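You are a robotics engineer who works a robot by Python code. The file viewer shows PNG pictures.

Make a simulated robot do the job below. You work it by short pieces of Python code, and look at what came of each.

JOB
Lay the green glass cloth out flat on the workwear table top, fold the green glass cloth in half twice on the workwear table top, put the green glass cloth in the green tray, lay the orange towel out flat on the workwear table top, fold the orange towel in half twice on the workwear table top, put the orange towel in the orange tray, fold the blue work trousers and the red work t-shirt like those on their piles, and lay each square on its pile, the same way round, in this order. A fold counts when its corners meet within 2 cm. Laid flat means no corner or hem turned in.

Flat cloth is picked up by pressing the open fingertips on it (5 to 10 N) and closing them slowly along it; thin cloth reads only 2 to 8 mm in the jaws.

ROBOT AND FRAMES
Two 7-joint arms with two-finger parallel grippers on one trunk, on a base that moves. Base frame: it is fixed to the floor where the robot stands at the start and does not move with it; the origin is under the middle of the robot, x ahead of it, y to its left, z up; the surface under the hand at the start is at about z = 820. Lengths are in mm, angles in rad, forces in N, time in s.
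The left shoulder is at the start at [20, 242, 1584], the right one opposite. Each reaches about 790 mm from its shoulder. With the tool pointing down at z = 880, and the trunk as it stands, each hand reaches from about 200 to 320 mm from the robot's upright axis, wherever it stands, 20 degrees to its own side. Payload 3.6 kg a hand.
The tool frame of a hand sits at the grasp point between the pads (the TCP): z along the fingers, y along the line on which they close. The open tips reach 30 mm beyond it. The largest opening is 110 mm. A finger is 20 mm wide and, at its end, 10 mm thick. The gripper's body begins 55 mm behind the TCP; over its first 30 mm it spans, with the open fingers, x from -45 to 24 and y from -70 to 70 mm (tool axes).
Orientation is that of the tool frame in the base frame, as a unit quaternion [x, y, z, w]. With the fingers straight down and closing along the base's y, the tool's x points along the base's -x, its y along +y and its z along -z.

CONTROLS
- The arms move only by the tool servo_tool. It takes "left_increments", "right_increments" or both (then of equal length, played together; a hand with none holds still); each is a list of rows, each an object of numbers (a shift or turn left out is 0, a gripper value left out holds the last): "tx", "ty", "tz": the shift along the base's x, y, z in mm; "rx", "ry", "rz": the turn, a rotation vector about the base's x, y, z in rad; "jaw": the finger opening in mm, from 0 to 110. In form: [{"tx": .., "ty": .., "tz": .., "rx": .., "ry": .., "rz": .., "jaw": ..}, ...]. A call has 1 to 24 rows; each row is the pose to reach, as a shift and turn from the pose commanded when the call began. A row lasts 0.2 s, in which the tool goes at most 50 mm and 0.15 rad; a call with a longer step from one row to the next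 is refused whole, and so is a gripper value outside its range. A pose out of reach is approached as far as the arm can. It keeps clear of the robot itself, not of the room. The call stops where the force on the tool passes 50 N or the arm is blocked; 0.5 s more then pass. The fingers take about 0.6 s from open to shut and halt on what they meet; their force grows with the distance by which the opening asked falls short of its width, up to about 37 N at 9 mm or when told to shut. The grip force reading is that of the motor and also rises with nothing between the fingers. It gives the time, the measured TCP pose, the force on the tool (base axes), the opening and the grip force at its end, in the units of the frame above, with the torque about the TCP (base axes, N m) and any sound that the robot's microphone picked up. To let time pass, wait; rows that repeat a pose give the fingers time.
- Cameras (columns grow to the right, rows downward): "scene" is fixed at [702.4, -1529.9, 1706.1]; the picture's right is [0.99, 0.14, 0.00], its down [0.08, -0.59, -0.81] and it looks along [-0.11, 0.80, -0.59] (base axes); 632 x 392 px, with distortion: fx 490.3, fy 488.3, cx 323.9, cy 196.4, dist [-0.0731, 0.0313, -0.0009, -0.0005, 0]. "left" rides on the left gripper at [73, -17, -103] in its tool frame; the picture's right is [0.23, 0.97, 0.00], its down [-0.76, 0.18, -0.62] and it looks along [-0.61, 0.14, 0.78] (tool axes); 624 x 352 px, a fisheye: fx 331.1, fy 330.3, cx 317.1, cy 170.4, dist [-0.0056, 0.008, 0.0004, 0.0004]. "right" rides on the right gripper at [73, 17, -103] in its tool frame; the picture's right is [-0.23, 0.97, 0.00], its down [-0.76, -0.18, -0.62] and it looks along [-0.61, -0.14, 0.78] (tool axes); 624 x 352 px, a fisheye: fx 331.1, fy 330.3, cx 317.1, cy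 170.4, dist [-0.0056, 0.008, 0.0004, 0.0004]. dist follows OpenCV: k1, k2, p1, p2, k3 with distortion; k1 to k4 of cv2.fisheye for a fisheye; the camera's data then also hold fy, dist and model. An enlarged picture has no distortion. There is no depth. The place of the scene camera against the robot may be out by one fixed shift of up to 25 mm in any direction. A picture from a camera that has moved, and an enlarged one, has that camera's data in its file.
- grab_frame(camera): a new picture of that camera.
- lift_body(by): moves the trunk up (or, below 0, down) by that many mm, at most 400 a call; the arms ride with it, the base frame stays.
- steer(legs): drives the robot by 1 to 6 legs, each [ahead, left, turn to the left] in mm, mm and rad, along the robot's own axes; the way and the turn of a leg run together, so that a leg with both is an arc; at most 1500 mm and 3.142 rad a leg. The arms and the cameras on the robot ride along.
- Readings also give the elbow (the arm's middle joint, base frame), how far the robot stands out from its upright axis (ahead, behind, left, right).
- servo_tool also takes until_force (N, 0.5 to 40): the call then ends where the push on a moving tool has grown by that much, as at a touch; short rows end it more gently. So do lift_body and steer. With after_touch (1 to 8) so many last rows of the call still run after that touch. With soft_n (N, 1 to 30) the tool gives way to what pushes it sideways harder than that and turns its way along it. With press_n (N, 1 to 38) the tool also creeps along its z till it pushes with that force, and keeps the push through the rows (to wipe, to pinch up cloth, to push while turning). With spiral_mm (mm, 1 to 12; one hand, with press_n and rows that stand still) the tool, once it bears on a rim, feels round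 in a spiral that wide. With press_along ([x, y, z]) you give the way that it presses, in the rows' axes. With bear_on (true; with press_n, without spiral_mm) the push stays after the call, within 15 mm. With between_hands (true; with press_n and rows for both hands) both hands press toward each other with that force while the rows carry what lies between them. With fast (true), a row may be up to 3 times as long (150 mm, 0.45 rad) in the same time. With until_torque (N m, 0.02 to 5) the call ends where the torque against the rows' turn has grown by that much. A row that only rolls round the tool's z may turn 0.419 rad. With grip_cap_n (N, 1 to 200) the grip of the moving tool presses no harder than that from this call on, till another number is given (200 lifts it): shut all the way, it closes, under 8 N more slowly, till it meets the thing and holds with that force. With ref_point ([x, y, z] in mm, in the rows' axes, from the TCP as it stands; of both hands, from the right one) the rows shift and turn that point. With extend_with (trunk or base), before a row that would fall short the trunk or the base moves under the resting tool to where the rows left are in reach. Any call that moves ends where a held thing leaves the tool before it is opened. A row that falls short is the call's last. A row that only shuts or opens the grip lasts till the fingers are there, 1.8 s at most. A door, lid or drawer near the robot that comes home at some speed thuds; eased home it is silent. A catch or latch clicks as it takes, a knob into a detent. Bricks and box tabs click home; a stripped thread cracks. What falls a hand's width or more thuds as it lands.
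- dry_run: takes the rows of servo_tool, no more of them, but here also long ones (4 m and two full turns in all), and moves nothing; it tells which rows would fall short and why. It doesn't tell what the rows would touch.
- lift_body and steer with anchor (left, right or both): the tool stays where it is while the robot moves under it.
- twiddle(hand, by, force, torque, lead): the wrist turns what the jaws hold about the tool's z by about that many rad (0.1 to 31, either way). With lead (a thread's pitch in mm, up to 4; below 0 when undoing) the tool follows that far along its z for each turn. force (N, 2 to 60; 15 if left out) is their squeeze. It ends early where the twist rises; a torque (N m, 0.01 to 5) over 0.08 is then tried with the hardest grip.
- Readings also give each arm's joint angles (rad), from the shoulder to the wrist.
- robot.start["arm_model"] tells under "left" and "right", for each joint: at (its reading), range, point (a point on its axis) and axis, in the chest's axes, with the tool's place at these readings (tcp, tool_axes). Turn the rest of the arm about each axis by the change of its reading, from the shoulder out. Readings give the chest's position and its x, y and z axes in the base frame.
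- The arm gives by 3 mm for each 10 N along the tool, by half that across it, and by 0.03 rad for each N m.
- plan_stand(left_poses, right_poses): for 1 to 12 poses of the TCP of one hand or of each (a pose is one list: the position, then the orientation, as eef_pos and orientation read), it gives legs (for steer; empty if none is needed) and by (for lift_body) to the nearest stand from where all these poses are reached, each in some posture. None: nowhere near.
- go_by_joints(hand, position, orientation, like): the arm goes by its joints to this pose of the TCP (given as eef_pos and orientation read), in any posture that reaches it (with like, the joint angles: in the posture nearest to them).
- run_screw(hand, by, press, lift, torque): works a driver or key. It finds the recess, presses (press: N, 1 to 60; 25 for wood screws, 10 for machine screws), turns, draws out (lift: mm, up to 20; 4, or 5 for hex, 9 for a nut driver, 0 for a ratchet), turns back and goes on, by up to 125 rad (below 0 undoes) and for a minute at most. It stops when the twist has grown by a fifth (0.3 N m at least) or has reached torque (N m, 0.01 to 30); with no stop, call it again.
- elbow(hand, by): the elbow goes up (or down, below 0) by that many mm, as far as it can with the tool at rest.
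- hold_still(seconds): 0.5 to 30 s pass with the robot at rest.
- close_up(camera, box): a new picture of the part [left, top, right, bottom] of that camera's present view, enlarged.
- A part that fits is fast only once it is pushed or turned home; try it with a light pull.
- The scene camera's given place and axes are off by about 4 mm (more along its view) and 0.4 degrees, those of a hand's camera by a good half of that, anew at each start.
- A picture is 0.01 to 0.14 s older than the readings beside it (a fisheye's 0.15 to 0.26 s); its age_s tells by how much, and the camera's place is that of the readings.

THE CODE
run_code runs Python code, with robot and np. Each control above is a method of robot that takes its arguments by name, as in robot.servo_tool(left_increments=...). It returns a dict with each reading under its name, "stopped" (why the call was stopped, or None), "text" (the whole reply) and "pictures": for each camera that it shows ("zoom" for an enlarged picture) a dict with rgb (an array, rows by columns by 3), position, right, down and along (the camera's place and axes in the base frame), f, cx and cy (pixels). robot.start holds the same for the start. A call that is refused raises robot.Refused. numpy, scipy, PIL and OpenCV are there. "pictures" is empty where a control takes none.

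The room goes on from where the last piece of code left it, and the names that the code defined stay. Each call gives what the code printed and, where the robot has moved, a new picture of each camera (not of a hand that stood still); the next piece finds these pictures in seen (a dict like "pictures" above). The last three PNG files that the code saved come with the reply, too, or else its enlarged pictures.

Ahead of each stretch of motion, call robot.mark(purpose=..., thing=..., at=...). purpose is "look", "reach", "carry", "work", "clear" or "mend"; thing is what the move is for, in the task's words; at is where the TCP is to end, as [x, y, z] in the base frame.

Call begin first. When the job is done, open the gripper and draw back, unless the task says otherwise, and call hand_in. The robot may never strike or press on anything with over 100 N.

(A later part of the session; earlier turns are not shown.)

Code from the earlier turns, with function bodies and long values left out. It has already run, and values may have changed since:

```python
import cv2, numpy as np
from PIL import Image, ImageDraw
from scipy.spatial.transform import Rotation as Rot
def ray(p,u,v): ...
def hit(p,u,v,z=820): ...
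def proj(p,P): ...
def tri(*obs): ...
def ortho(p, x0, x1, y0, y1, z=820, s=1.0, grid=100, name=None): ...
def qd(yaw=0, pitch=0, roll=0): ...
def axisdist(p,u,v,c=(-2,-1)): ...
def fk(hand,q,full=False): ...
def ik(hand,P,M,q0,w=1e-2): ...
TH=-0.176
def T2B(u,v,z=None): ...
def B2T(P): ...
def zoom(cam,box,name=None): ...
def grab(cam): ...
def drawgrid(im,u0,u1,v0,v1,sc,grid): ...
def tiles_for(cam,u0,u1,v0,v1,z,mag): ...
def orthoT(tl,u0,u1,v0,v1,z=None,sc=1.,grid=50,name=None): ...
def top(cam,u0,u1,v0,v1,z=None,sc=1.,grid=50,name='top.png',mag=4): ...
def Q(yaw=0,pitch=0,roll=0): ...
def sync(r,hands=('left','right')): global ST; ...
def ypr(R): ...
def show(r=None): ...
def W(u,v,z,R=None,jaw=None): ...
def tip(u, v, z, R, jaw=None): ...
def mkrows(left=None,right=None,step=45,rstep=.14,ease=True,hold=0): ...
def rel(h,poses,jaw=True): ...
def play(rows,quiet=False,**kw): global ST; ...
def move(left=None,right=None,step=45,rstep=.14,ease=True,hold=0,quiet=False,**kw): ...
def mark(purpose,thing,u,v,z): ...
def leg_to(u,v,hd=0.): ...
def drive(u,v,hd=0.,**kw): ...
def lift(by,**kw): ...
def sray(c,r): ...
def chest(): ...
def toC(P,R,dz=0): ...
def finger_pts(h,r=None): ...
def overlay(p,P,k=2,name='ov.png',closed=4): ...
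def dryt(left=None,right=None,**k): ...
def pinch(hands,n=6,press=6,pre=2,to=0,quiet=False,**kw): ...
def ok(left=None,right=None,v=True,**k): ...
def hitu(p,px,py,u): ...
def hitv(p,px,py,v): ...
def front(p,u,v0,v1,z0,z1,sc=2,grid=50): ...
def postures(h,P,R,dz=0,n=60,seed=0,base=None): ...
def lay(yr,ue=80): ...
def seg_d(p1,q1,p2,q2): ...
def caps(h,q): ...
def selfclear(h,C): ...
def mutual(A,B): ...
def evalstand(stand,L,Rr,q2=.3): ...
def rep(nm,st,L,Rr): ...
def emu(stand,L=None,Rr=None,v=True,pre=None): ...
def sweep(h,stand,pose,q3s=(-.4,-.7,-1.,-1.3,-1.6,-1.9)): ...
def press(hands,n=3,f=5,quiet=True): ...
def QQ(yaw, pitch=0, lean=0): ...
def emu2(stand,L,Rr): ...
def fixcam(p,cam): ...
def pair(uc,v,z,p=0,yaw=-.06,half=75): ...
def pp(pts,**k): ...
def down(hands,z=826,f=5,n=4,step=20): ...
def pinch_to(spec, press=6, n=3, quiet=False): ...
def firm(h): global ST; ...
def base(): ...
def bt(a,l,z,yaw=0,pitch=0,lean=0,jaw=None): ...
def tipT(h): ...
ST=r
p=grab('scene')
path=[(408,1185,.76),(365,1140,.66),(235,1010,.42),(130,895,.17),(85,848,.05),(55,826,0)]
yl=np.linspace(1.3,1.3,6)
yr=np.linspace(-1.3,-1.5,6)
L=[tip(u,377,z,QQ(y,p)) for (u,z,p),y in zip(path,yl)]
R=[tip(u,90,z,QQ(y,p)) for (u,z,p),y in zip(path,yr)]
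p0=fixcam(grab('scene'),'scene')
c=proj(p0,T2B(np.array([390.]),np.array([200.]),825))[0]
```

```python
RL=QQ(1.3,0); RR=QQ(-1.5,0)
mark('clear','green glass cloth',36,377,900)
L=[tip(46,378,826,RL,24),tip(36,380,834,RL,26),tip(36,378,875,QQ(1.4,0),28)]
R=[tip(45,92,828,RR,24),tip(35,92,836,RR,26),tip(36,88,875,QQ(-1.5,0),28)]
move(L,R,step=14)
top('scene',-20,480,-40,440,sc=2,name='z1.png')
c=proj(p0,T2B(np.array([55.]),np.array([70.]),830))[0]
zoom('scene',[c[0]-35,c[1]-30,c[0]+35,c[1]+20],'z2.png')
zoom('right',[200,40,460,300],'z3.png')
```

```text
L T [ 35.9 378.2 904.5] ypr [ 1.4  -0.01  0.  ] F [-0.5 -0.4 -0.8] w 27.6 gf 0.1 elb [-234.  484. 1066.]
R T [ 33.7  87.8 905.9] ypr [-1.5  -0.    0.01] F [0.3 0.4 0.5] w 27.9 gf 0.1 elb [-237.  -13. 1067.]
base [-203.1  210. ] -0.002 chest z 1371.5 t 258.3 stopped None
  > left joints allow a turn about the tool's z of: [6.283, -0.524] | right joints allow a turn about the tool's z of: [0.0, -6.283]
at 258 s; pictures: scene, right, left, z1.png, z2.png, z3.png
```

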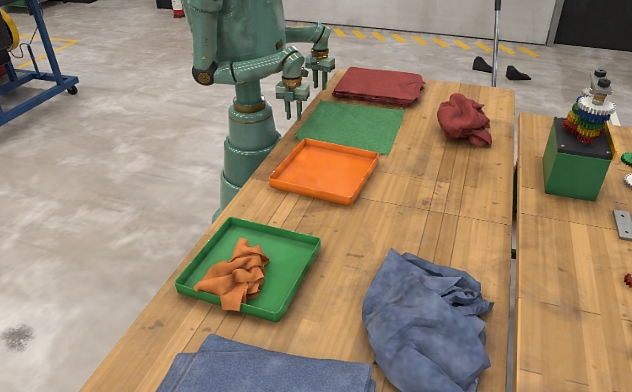

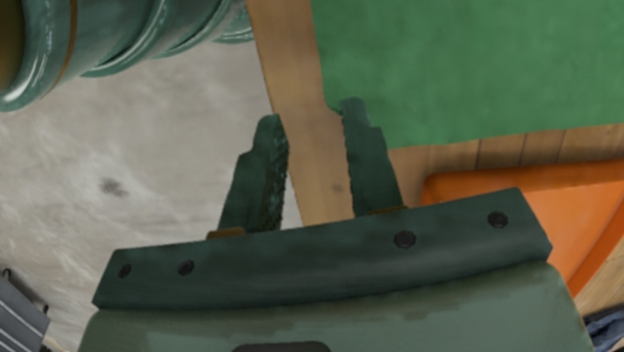

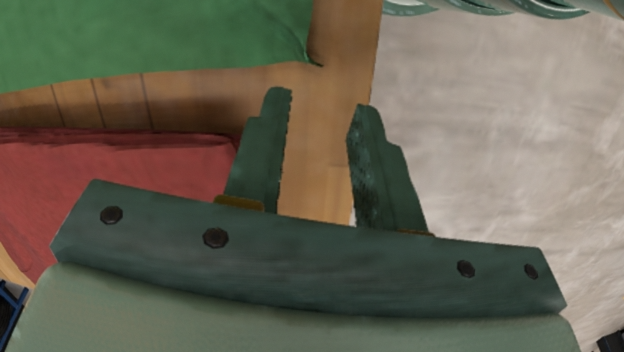

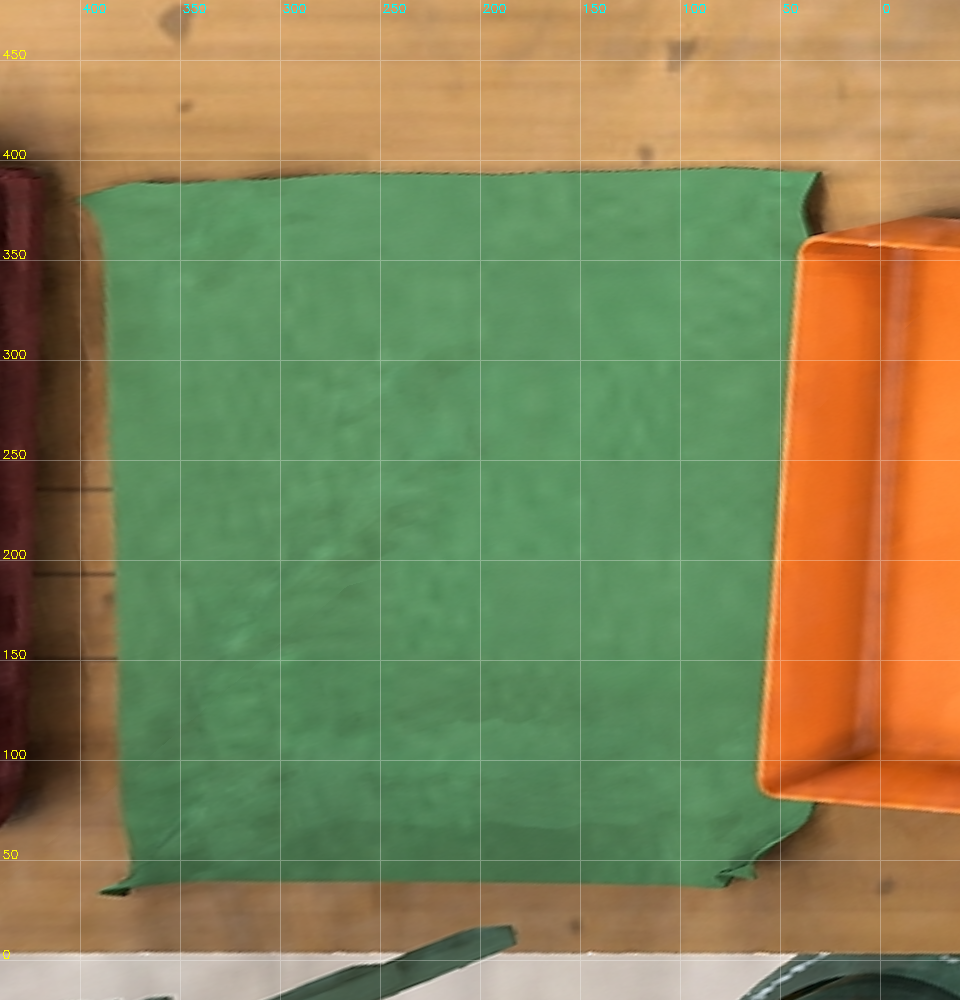

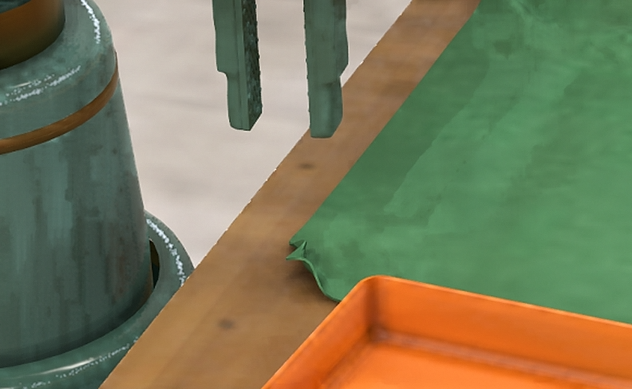

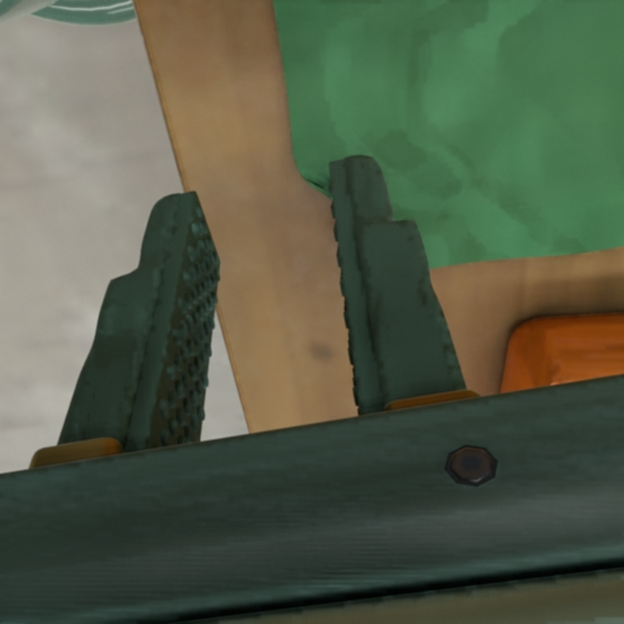

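```python
c=proj(p0,T2B(np.array([55.]),np.array([60.]),825))[0]
p=zoom('scene',[c[0]-14,c[1]-10,c[0]+14,c[1]+8],'z1.png')
im=p['rgb'].astype(float); g=im[...,1]; 
im2=np.clip((im-30)*2.0,0,255).astype(np.uint8); Image.fromarray(im2).resize((im2.shape[1]*2,im2.shape[0]*2),Image.BICUBIC).save('z1.png')
p=zoom('right',[300,70,420,170]); im=p['rgb'].astype(float); im2=np.clip((im-20)*2.2,0,255).astype(np.uint8); Image.fromarray(im2).save('z2.png')
p=zoom('left',[0,0,624,352],'z3.png')
```

```text
at 258 s; pictures: z1.png, z2.png, z3.png
```

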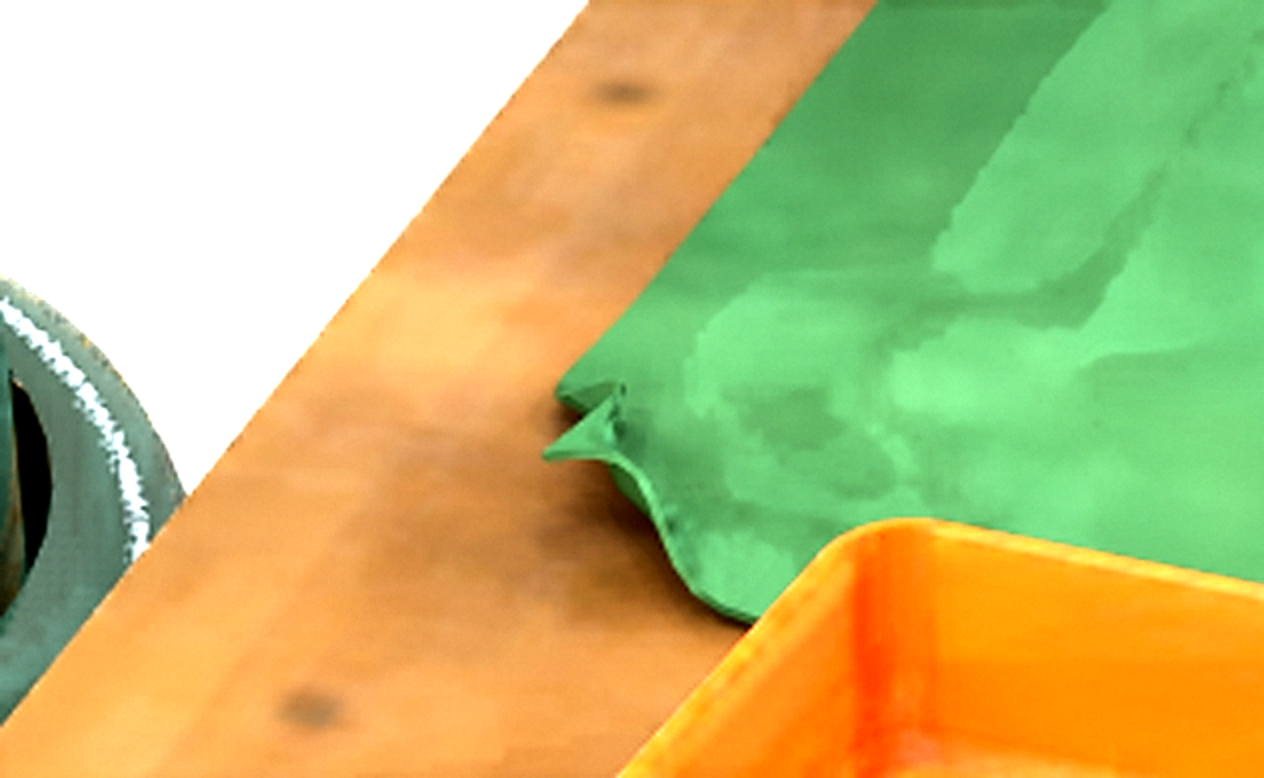

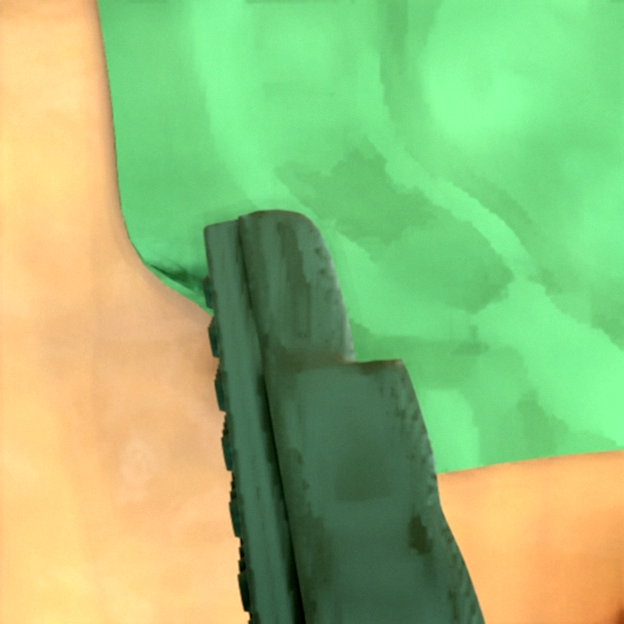

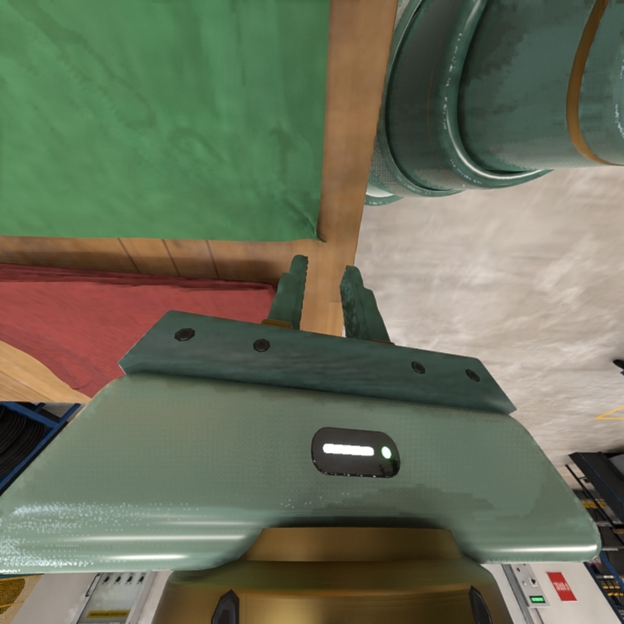

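```python
RL=QQ(1.45,0); RR=QQ(-1.45,0)
mark('mend','green glass cloth',47,42,852)
L=[tip(62,358,850,RL,0),tip(62,358,832,RL,0),tip(56,363,826,RL,0),tip(47,371,824,RL,0)]
R=[tip(84,82,850,RR,0),tip(84,80,827,RR,0),tip(70,66,824,RR,0),tip(47,42,824,RR,0)]
move(L,R,step=16)
press(['left','right'],n=4,f=3,quiet=False)
p=zoom('scene',[c[0]-20,c[1]-14,c[0]+20,c[1]+12],'z1.png')
```

```text
L T [ 45.8 370.8 853.4] ypr [ 1.45 -0.    0.  ] F [-0.9  0.6 -0.2] w 0.0 gf 28.2 elb [-214.  494. 1063.]
R T [ 45.7  43.3 855.2] ypr [-1.45  0.    0.  ] F [ 0.3 -0.   0.2] w 0.1 gf 29.0 elb [-223.  -66. 1063.]
base [-203.1  210. ] -0.002 chest z 1372.2 t 260.6 stopped None
  > left joints allow a turn about the tool's z of: [6.283, -0.698] | right joints allow a turn about the tool's z of: [0.698, -6.283]
L T [ 46.2 371.1 851.9] ypr [ 1.45 -0.    0.  ] F [-0.2  0.2  2.8] w 0.0 gf 28.7 elb [-212.  495. 1064.]
R T [ 46.6  43.3 850.9] ypr [-1.45  0.    0.  ] F [-0.5 -0.1  2. ] w 0.1 gf 29.5 elb [-221.  -70. 1064.]
base [-203.1  210. ] -0.002 chest z 1371.6 t 261.7 stopped None
  > left joints allow a turn about the tool's z of: [6.283, -0.698] | right joints allow a turn about the tool's z of: [0.698, -6.283]
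at 262 s; pictures: scene, right, left, z1.png
```

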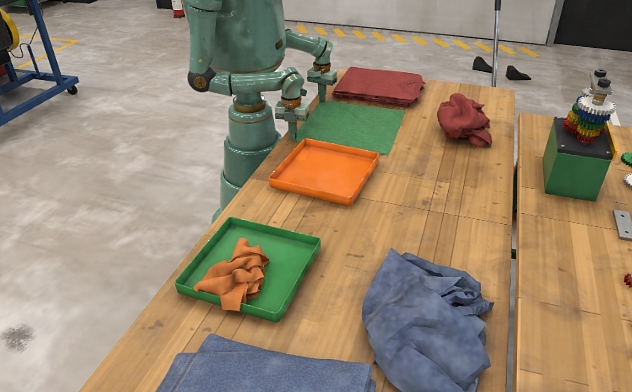

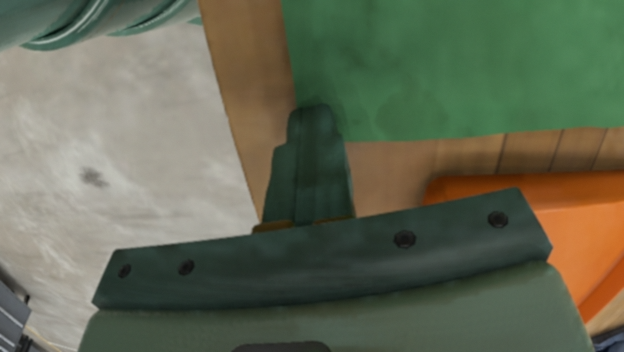

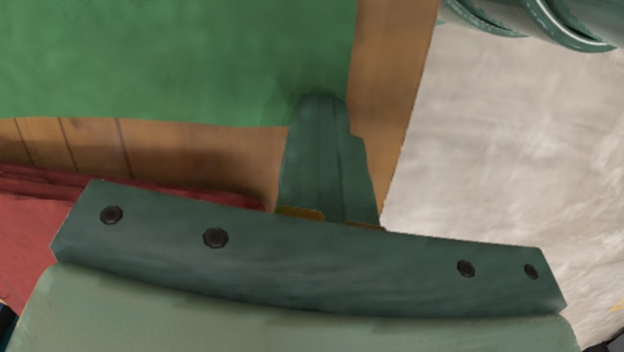

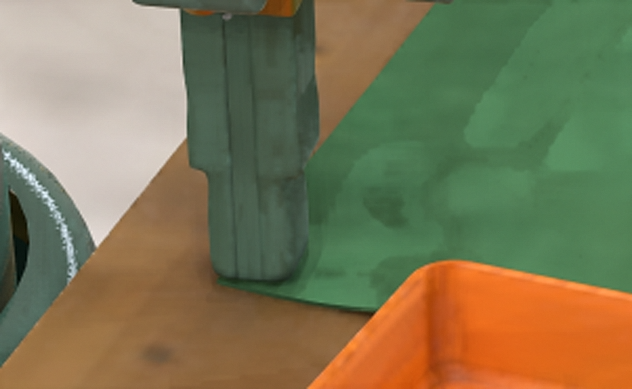

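```python
mark('clear','green glass cloth',46,366,885)
RL=QQ(1.57,0); RR=QQ(-1.57,0)
L=[tip(46,370,835,QQ(1.45,0),0),tip(46,366,860,RL,28)]
R=[tip(47,43,835,QQ(-1.45,0),0),tip(46,43,860,RR,28)]
move(L,R,step=25,hold=3)
top('scene',-20,480,-40,440,sc=2,name='z1.png')
p=zoom('scene',[c[0]-20,c[1]-14,c[0]+20,c[1]+12],'z2.png')
```

```text
L T [ 45.5 365.8 890. ] ypr [ 1.58  0.   -0.01] F [-0.6 -0.5  0.7] w 27.9 gf 0.0 elb [-227.  462. 1065.]
R T [ 44.5  43.3 891.2] ypr [-1.58 -0.    0.  ] F [0.2 0.6 0. ] w 28.4 gf 0.1 elb [-235.  -42. 1067.]
base [-203.1  210. ] -0.002 chest z 1371.7 t 263.1 stopped None
  > left joints allow a turn about the tool's z of: [6.283, -0.175] | right joints allow a turn about the tool's z of: [0.349, -6.283]
at 263 s; pictures: scene, right, left, z1.png, z2.png
```

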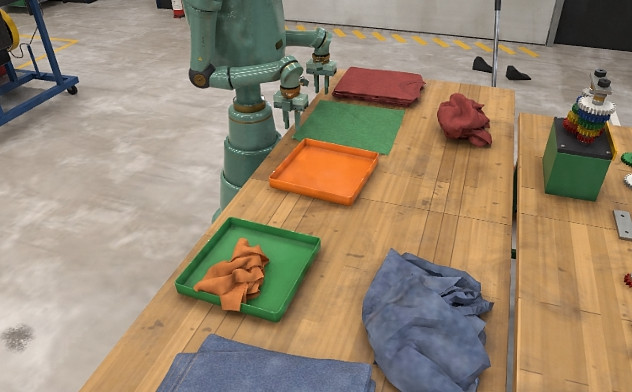

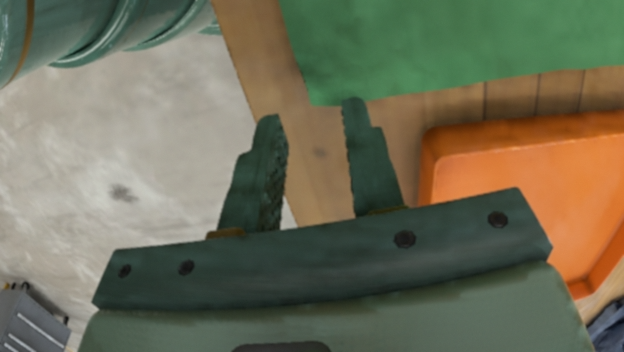

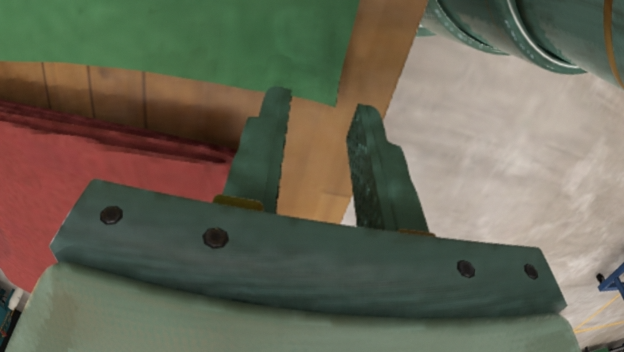

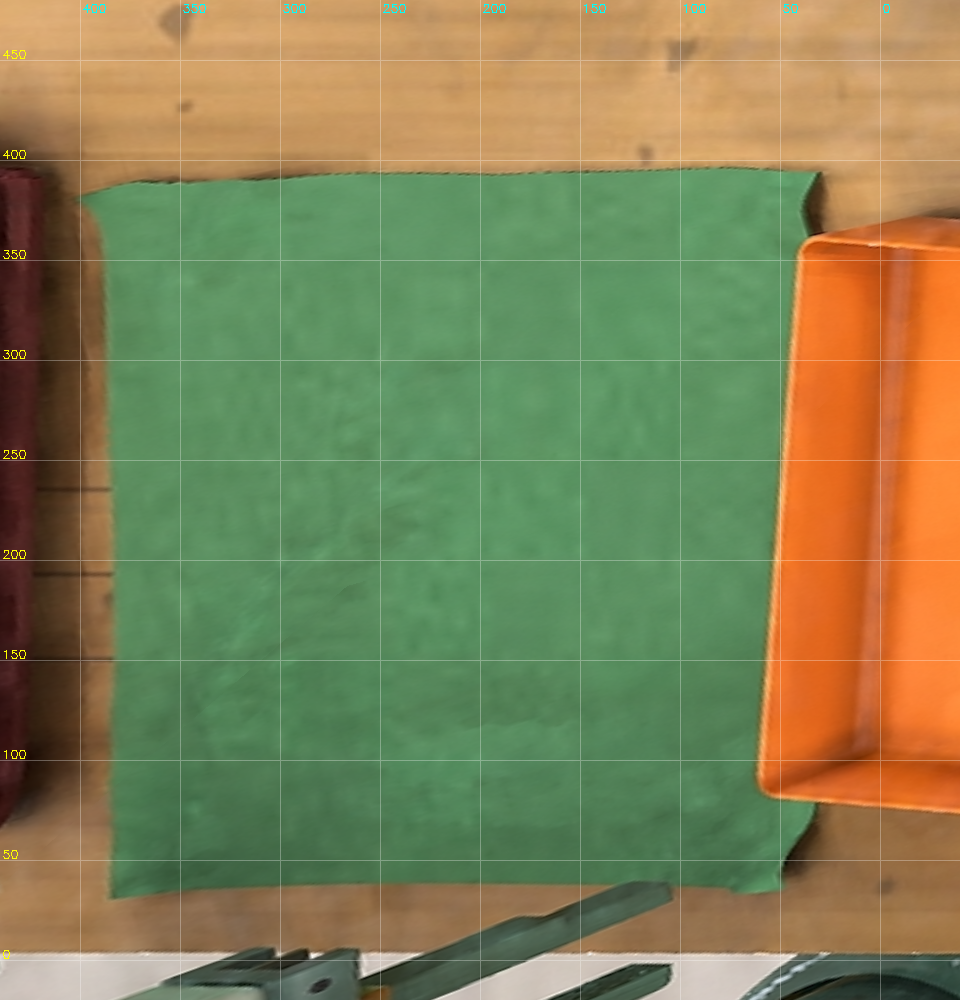

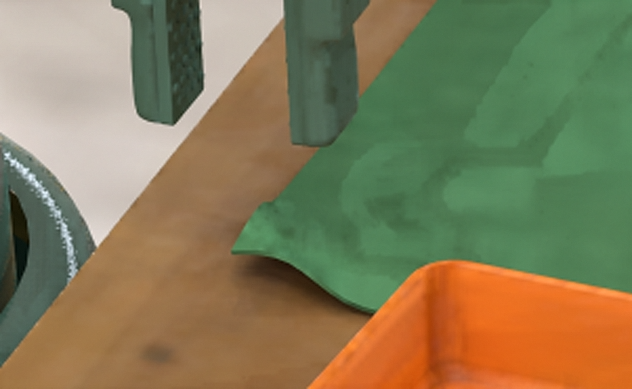

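```python
print(ST['text'])
for st in [(-130,250,.8,1372),(-130,200,.8,1372),(-130,150,.8,1372),(-130,200,1.0,1372),(-130,150,1.0,1372),(-130,250,.6,1372),(-130,200,.6,1372)]:
    L=[tip(44,374,860,Q(0)),tip(44,374,820,Q(0)),tip(44,350,870,Q(0)),tip(44,300,920,Q(0))]
    R=[tip(373,378,860,Q(0)),tip(373,378,820,Q(0)),tip(373,350,870,Q(0)),tip(373,300,920,Q(0))]
    emu2(st,L,R)
```

```text
time_s: 263.1
left_eef_pos: [424.9, 296.0, 890.0]
left_orientation: [-0.645, 0.764, -0.002, 0.002]
left_force: [-0.7, -0.4, 0.7]
left_mean force: [0.0, 0.09, -0.08]
left_wrist_torque: [-0.04, -0.03, 0.0]
left_grip_width: 27.9
left_gripper_force: 0.0
left_joint angles: [-0.236, 0.049, -0.33, 1.997, 0.693, -2.133, 2.639]
left_elbow: [173.1, 438.8, 1064.6]
right_eef_pos: [367.4, -21.4, 891.2]
right_orientation: [0.77, 0.638, 0.002, 0.0]
right_force: [0.3, 0.6, 0.0]
right_mean force: [0.21, -0.18, 0.08]
right_wrist_torque: [-0.01, -0.04, 0.0]
right_grip_width: 28.4
right_gripper_force: 0.1
right_joint angles: [-0.248, 0.061, -0.288, 2.014, 0.719, -2.138, 2.608]
right_elbow: [77.1, -56.2, 1066.6]
left joints allow a turn about the tool's z of: [6.283, -0.175]
right joints allow a turn about the tool's z of: [0.349, -6.283]
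trunk travel left (down, up): [-486.0, 277.0]
robot x, y, heading: [152.8, 186.1, -0.178]
stands out: [307.0, 306.0, 308.0, 311.0]
chest position: [163.7, 187.3, 1371.7]
chest axes: [[0.9837, -0.1768, -0.0324], [0.1769, 0.9842, 0.0], [0.0319, -0.0057, 0.9995]]
(-130, 250, 0.8, 1372) left hand would fall short: row 4 (row 4: the arm would meet the robot's body; short by 45.0 mm and 0.0 rad
(-130, 200, 0.8, 1372) every row is in reach;
(-130, 150, 0.8, 1372) every row is in reach;
(-130, 200, 1.0, 1372) every row is in reach;
(-130, 150, 1.0, 1372) every row is in reach;
(-130, 250, 0.6, 1372) left hand would fall short: row 4 (row 4: the arm would meet the robot's body; short by 34.0 mm and 0.0 rad
(-130, 200, 0.6, 1372) every row is in reach;
at 263 s; pictures: scene
```

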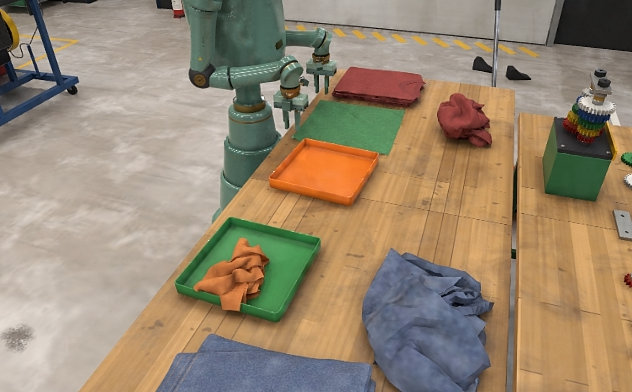

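```python
def reachset(st,hand,u,z,R,vs):
    out=''
    for v in vs:
        bu,bv,hd,cz=st; A=Rot.from_rotvec([0,0,TH+hd]); c0=T2B(bu,bv,cz)
        b=ST['robot x, y, heading']; A1=Rot.from_rotvec([0,0,b[2]]); c1=np.array([b[0],b[1],ST['chest position'][2]])
        D=A1*A.inv()
        w=[tip(u,bv+180,z+40,R),tip(u,bv+v,z,R)]
        t=robot.dry_run(**{hand+'_increments':rel(hand,[(D.apply(p-c0)+c1,D*R_,0) for p,R_,_ in w],False)})['text']
        out+='+' if 'every row' in t else '.'
    return out
vs=list(range(20,401,20)); print(vs)
for st in [(-130,0,.8,1372),(-130,0,1.0,1372),(-150,0,1.0,1372),(-150,0,1.2,1372),(-170,0,1.2,1372)]:
    print(st,'L',reachset(st,'left',44,820,Q(0),vs),'R',reachset(st,'right',373,820,Q(0),vs))
```

```text
[20, 40, 60, 80, 100, 120, 140, 160, 180, 200, 220, 240, 260, 280, 300, 320, 340, 360, 380, 400]
(-130, 0, 0.8, 1372) L .+++++++++++++++++++ R ++++++++++++........
(-130, 0, 1.0, 1372) L ...+++....++++++++++ R +++++++++++++++.....
(-150, 0, 1.0, 1372) L .................... R +++++++++++++++.....
(-150, 0, 1.2, 1372) L .................... R +++++++++++++++++...
(-170, 0, 1.2, 1372) L .................... R +++++++++++++++++...
at 263 s; pictures: scene
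```

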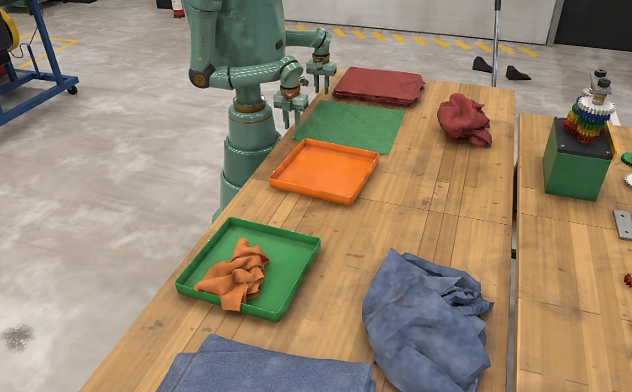

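```python
L=[tip(44,374,860,Q(0)),tip(44,374,820,Q(0)),tip(44,355,875,Q(0)),tip(44,316,920,Q(0)),tip(44,280,875,Q(0)),tip(44,257,828,Q(0)),tip(44,237,836,Q(0)),tip(44,237,880,Q(0))]
R=[tip(373,378,860,Q(0)),tip(373,378,820,Q(0)),tip(373,355,875,Q(0)),tip(373,316,920,Q(0)),tip(380,280,875,Q(0)),tip(383,257,828,Q(0)),tip(383,237,836,Q(0)),tip(383,237,880,Q(0))]
if emu2((-132,146,.8,1372),L,R):
    mark('reach','green glass cloth',44,374,880)
    drive(-132,146,.8)
    L=[tip(20,385,862,Q(1.0)),tip(44,372,850,Q(0),28)]
    R=[tip(270,290,875,Q(-.4)),tip(373,376,850,Q(0),28)]
    if ok(L,R): move(L,R)
```

```text
(-132, 146, 0.8, 1372) every row is in reach;
L T [-63.8 433.1 889.4] ypr [ 2.35  0.   -0.01] F [0.9 0.6 0.3] w 27.9 gf 0.0 elb [-325.  308. 1062.]
R T [162.4 201.  890.9] ypr [-0.8 -0.   0. ] F [0.1 0.  0.2] w 28.4 gf 0.0 elb [  24.  -50. 1065.]
base [-138.2  147. ] 0.776 chest z 1373.3 t 265.8 stopped None
L T [ 43.3 372.5 880.3] ypr [-0. -0.  0.] F [-0.3 -0.2  0.4] w 27.9 gf 0.1 elb [-237.  445. 1080.]
R T [373.3 377.  879.1] ypr [ 0.   -0.    0.01] F [-0.3 -1.1  0.5] w 28.4 gf 0.0 elb [ 220.  142. 1150.]
base [-138.3  147.1] 0.775 chest z 1373.2 t 269.9 stopped None
  > left joints allow a turn about the tool's z of: [4.189, -1.745] | right joints allow a turn about the tool's z of: [1.571, -4.538]
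at 270 s; pictures: scene, right, left
```

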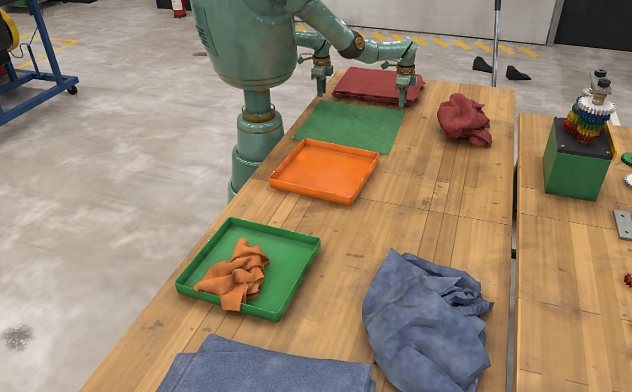

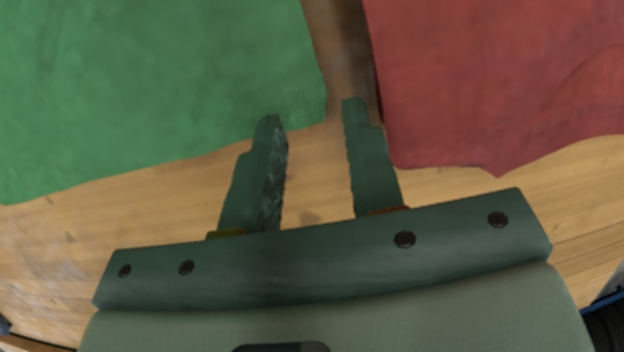

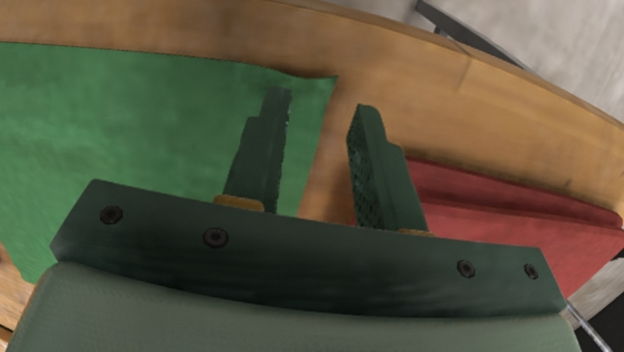

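```python
top('left',-10,130,300,440,z=821.5,sc=5,grid=20,name='z1.png',mag=3)
top('right',290,430,300,440,z=821.5,sc=5,grid=20,name='z2.png',mag=3)
top('scene',300,440,320,460,z=821.5,sc=5,grid=20,name='z3.png',mag=6);
```

```text
at 270 s; pictures: z1.png, z2.png, z3.png
```

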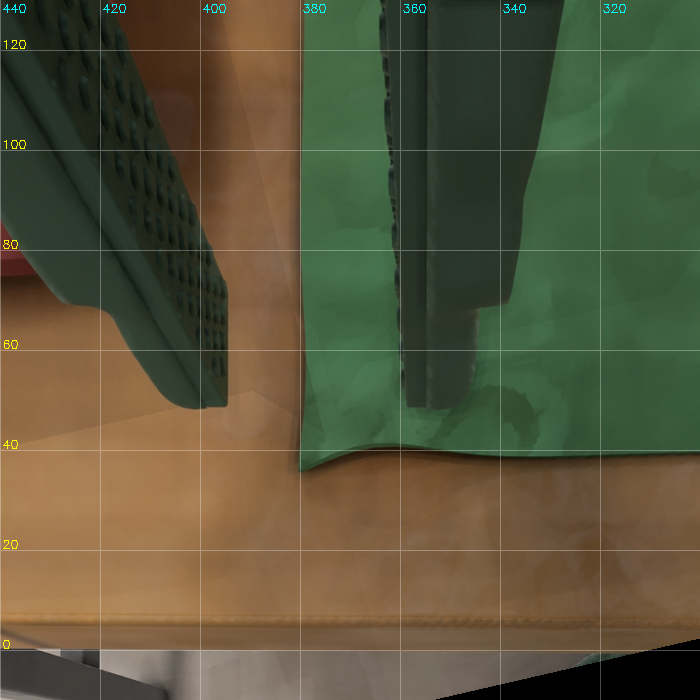

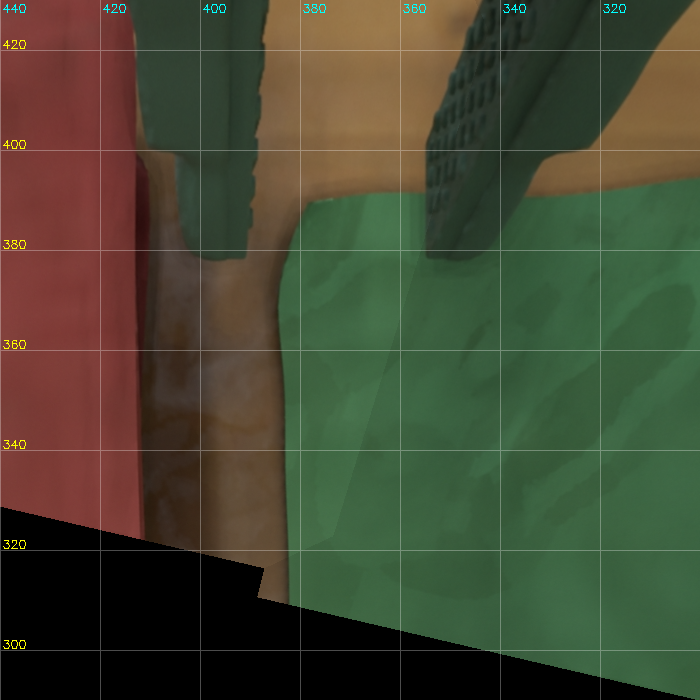

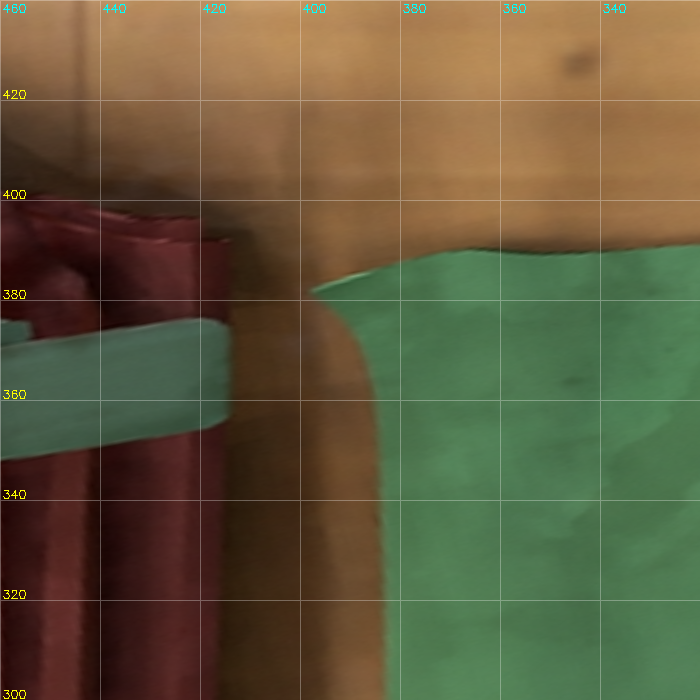

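```python
mark('reach','green glass cloth',48,370,851)
move([tip(48,370,822.5,Q(0),28)],[tip(375,373,822.5,Q(0),28)],step=15,quiet=True)
press(['left','right'],n=3,f=5,quiet=False)
```

```text
L T [ 48.2 370.7 851.7] ypr [-0.  0.  0.] F [-1.5  0.3  6. ] w 27.7 gf 0.0 elb [-232.  443. 1079.]
R T [374.8 373.  851. ] ypr [-0.  0. -0.] F [0.1 0.  3.7] w 28.5 gf 0.9 elb [ 222.  158. 1160.]
base [-138.3  147.1] 0.775 chest z 1373.7 t 271.8 stopped None
  > left joints allow a turn about the tool's z of: [4.189, -1.745] | right joints allow a turn about the tool's z of: [1.745, -4.538]
at 272 s; pictures: scene, right, left
```

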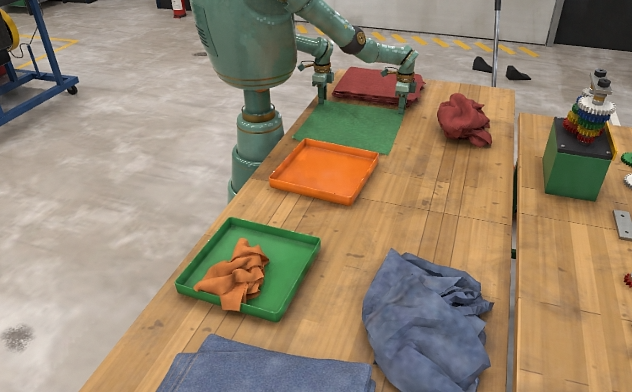

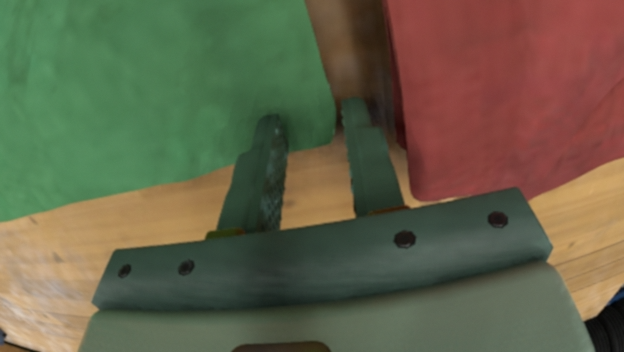

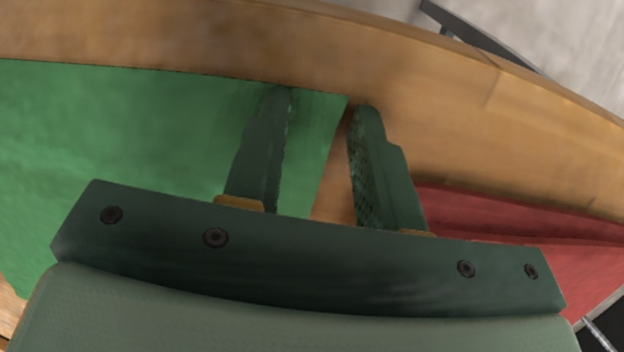

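```python
pinch(['left','right'],n=1,pre=1)
mark('work','green glass cloth',48,316,950)
move([tip(48,366,845,Q(0))],[tip(375,369,845,Q(0))],step=15)
zoom('left',[220,20,420,220],'z1.png'); zoom('right',[220,20,420,220],'z2.png');
```

```text
L T [ 48.8 370.3 852. ] ypr [-0.01  0.    0.  ] F [1.4 1.1 5.4] w 1.8 gf 37.2 elb [-230.  443. 1082.]
R T [374.8 373.2 851. ] ypr [-0.  0. -0.] F [-1.7 -0.7  6.7] w 1.8 gf 36.7 elb [ 221.  158. 1160.]
base [-138.3  147.1] 0.775 chest z 1373.7 t 272.9 stopped None
  > left joints allow a turn about the tool's z of: [4.189, -1.745] | right joints allow a turn about the tool's z of: [1.745, -4.538]
L T [ 45.7 367.6 871. ] ypr [ 0.01 -0.   -0.  ] F [ 1.8 -0.2 -0.4] w 1.8 gf 36.9 elb [-231.  438. 1081.]
R T [375.8 368.4 874.4] ypr [-0.   -0.01 -0.  ] F [-1.2 -0.4  0.6] w 1.8 gf 37.0 elb [ 221.  136. 1144.]
base [-138.3  147.1] 0.775 chest z 1373.0 t 273.9 stopped None
  > left joints allow a turn about the tool's z of: [4.189, -1.571] | right joints allow a turn about the tool's z of: [1.92, -4.538]
at 274 s; pictures: scene, right, left, z1.png, z2.png
```

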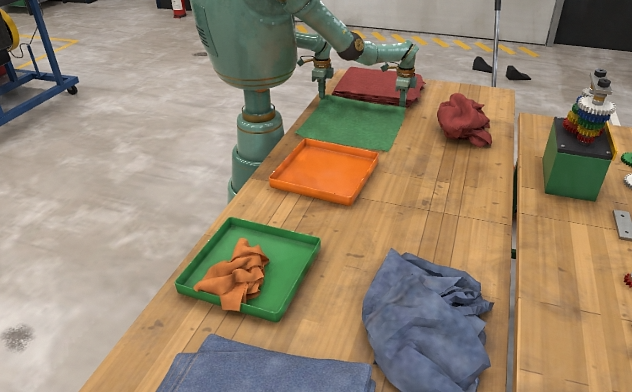

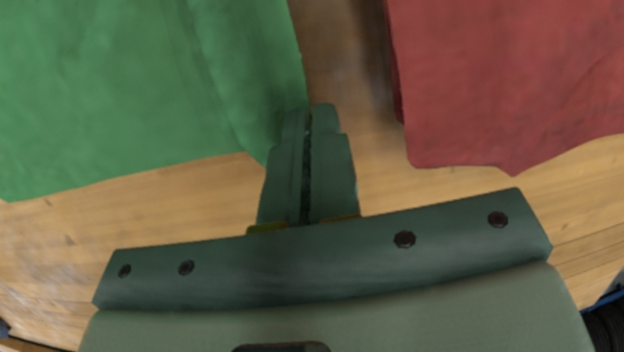

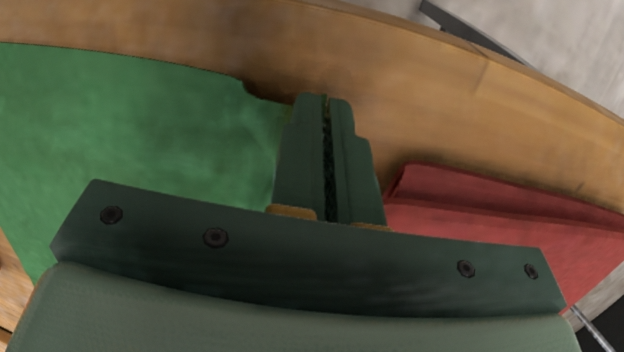

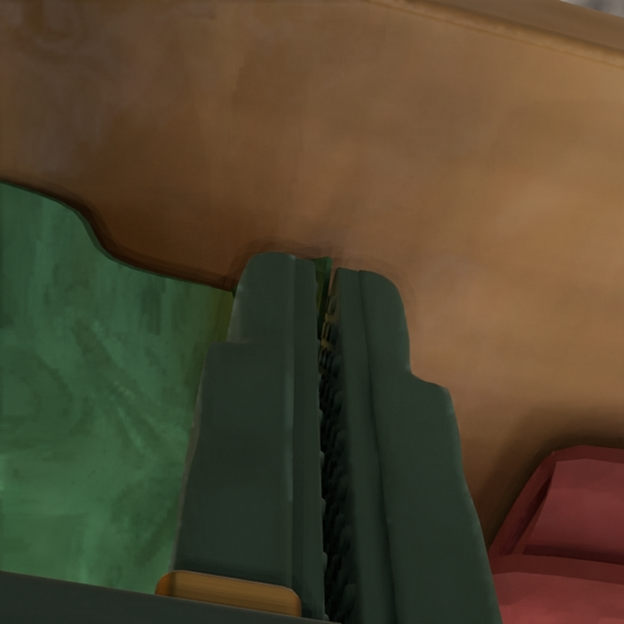

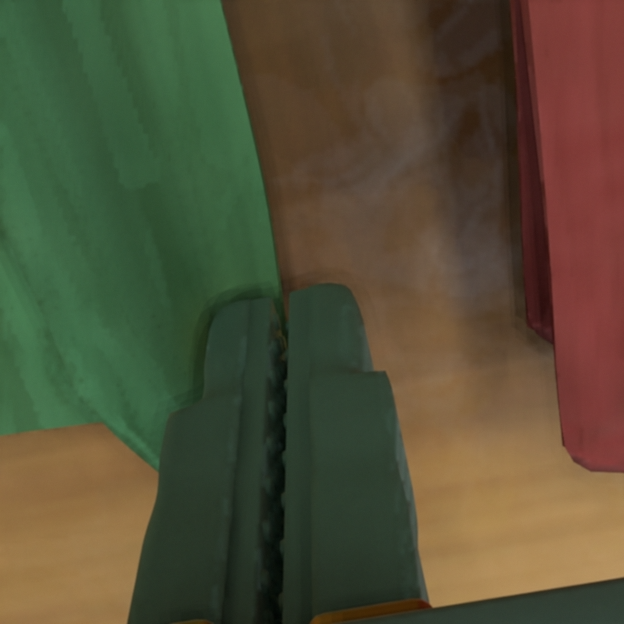

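```python
L=[tip(48,352,885,Q(0)),tip(49,315,922,Q(0))]; R=[tip(375,354,885,Q(0)),tip(376,316,922,Q(0))]
if ok(L,R):
    move(L,R,step=30)
    bu,bv,hd=base()
    drive(-134,bv-200,hd+.02)
    top('scene',-20,480,-40,440,sc=2,name='z1.png')
```

```text
L T [ 48.4 315.3 949.9] ypr [ 0. -0. -0.] F [ 1.6 -0.6  0.3] w 1.8 gf 36.7 elb [-220.  406. 1068.]
R T [376.2 316.1 950.9] ypr [-0. -0. -0.] F [-2.6  0.3  0.9] w 1.8 gf 37.3 elb [ 214.   78. 1112.]
base [-138.3  147.1] 0.775 chest z 1373.0 t 275.5 stopped None
  > left joints allow a turn about the tool's z of: [4.538, -0.873] | right joints allow a turn about the tool's z of: [1.571, -4.887]
L T [ 49.1 120.5 948.3] ypr [ 0.02 -0.   -0.  ] F [ 1.9 -1.1 -0.9] w 1.8 gf 37.3 elb [-216.  206. 1071.]
R T [378.9 127.3 950.1] ypr [ 0.02 -0.   -0.  ] F [-1.9  0.7  0.7] w 1.8 gf 36.9 elb [ 218. -113. 1113.]
base [-126.1  -53.6] 0.799 chest z 1372.7 t 277.8 stopped None
at 278 s; pictures: scene, right, left, z1.png
```

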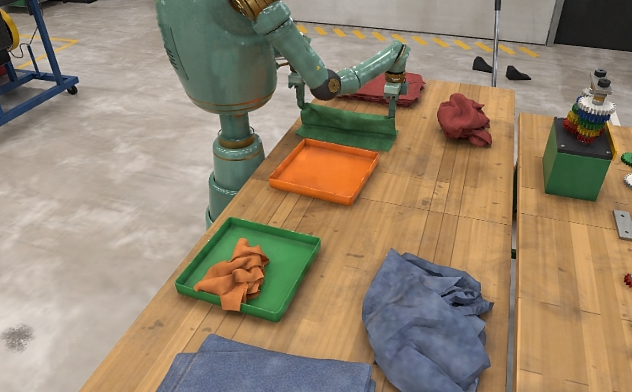

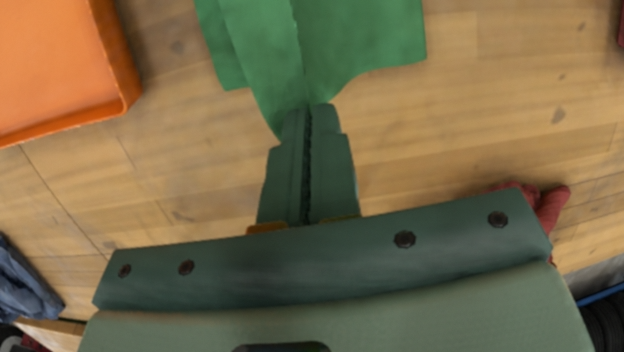

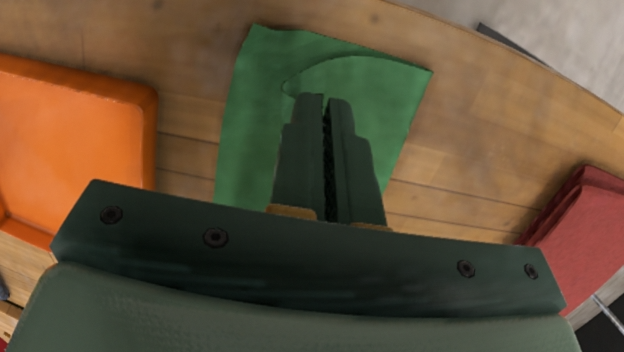

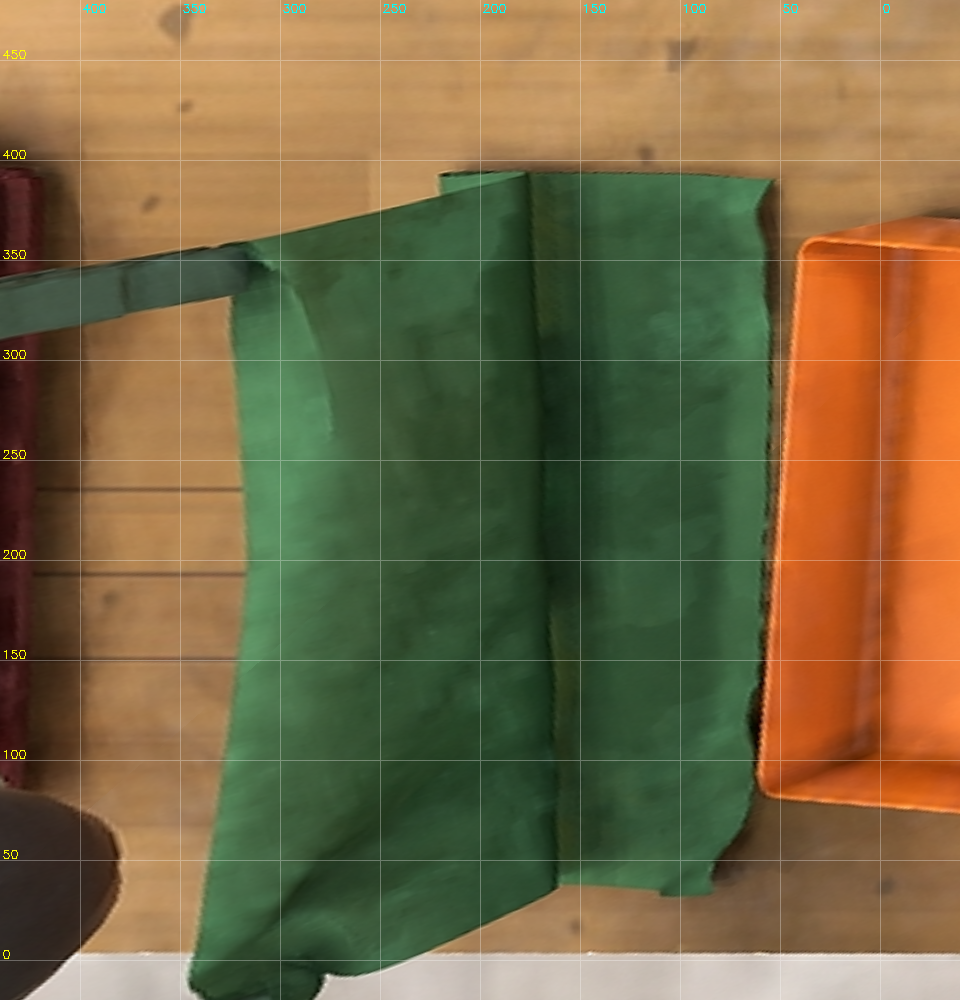

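```python
top('left',-10,130,10,150,z=821.5,sc=5,grid=20,name='z1.png',mag=3)
top('right',300,440,10,150,z=821.5,sc=5,grid=20,name='z2.png',mag=3);
```

```text
at 278 s; pictures: z1.png, z2.png
```

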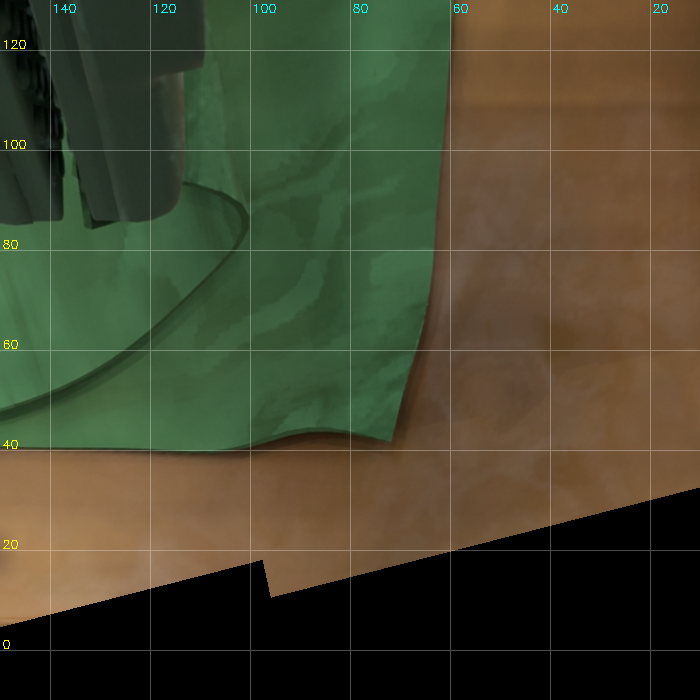

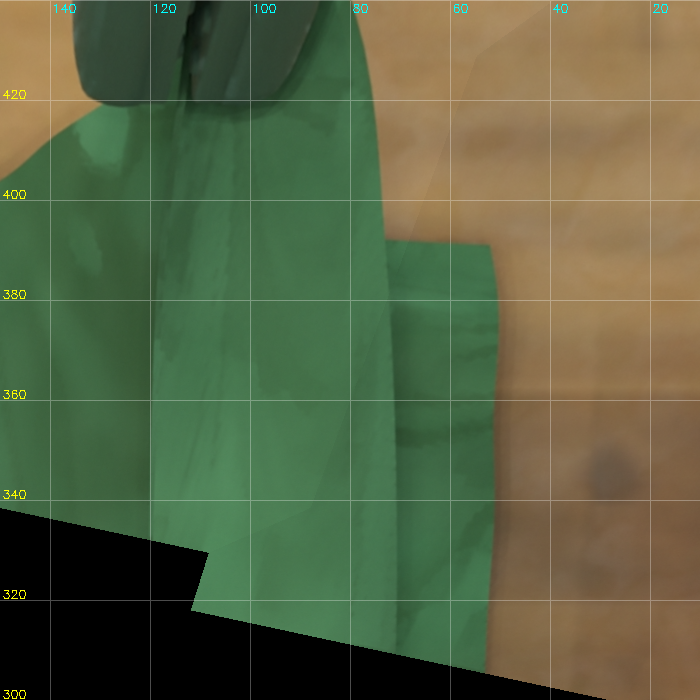

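```python
top('left',0,160,20,280,z=821.5,sc=3,grid=20,name='z1.png',mag=2)
top('right',280,440,20,280,z=821.5,sc=3,grid=20,name='z2.png',mag=2);
```

```text
at 278 s; pictures: z1.png, z2.png
```

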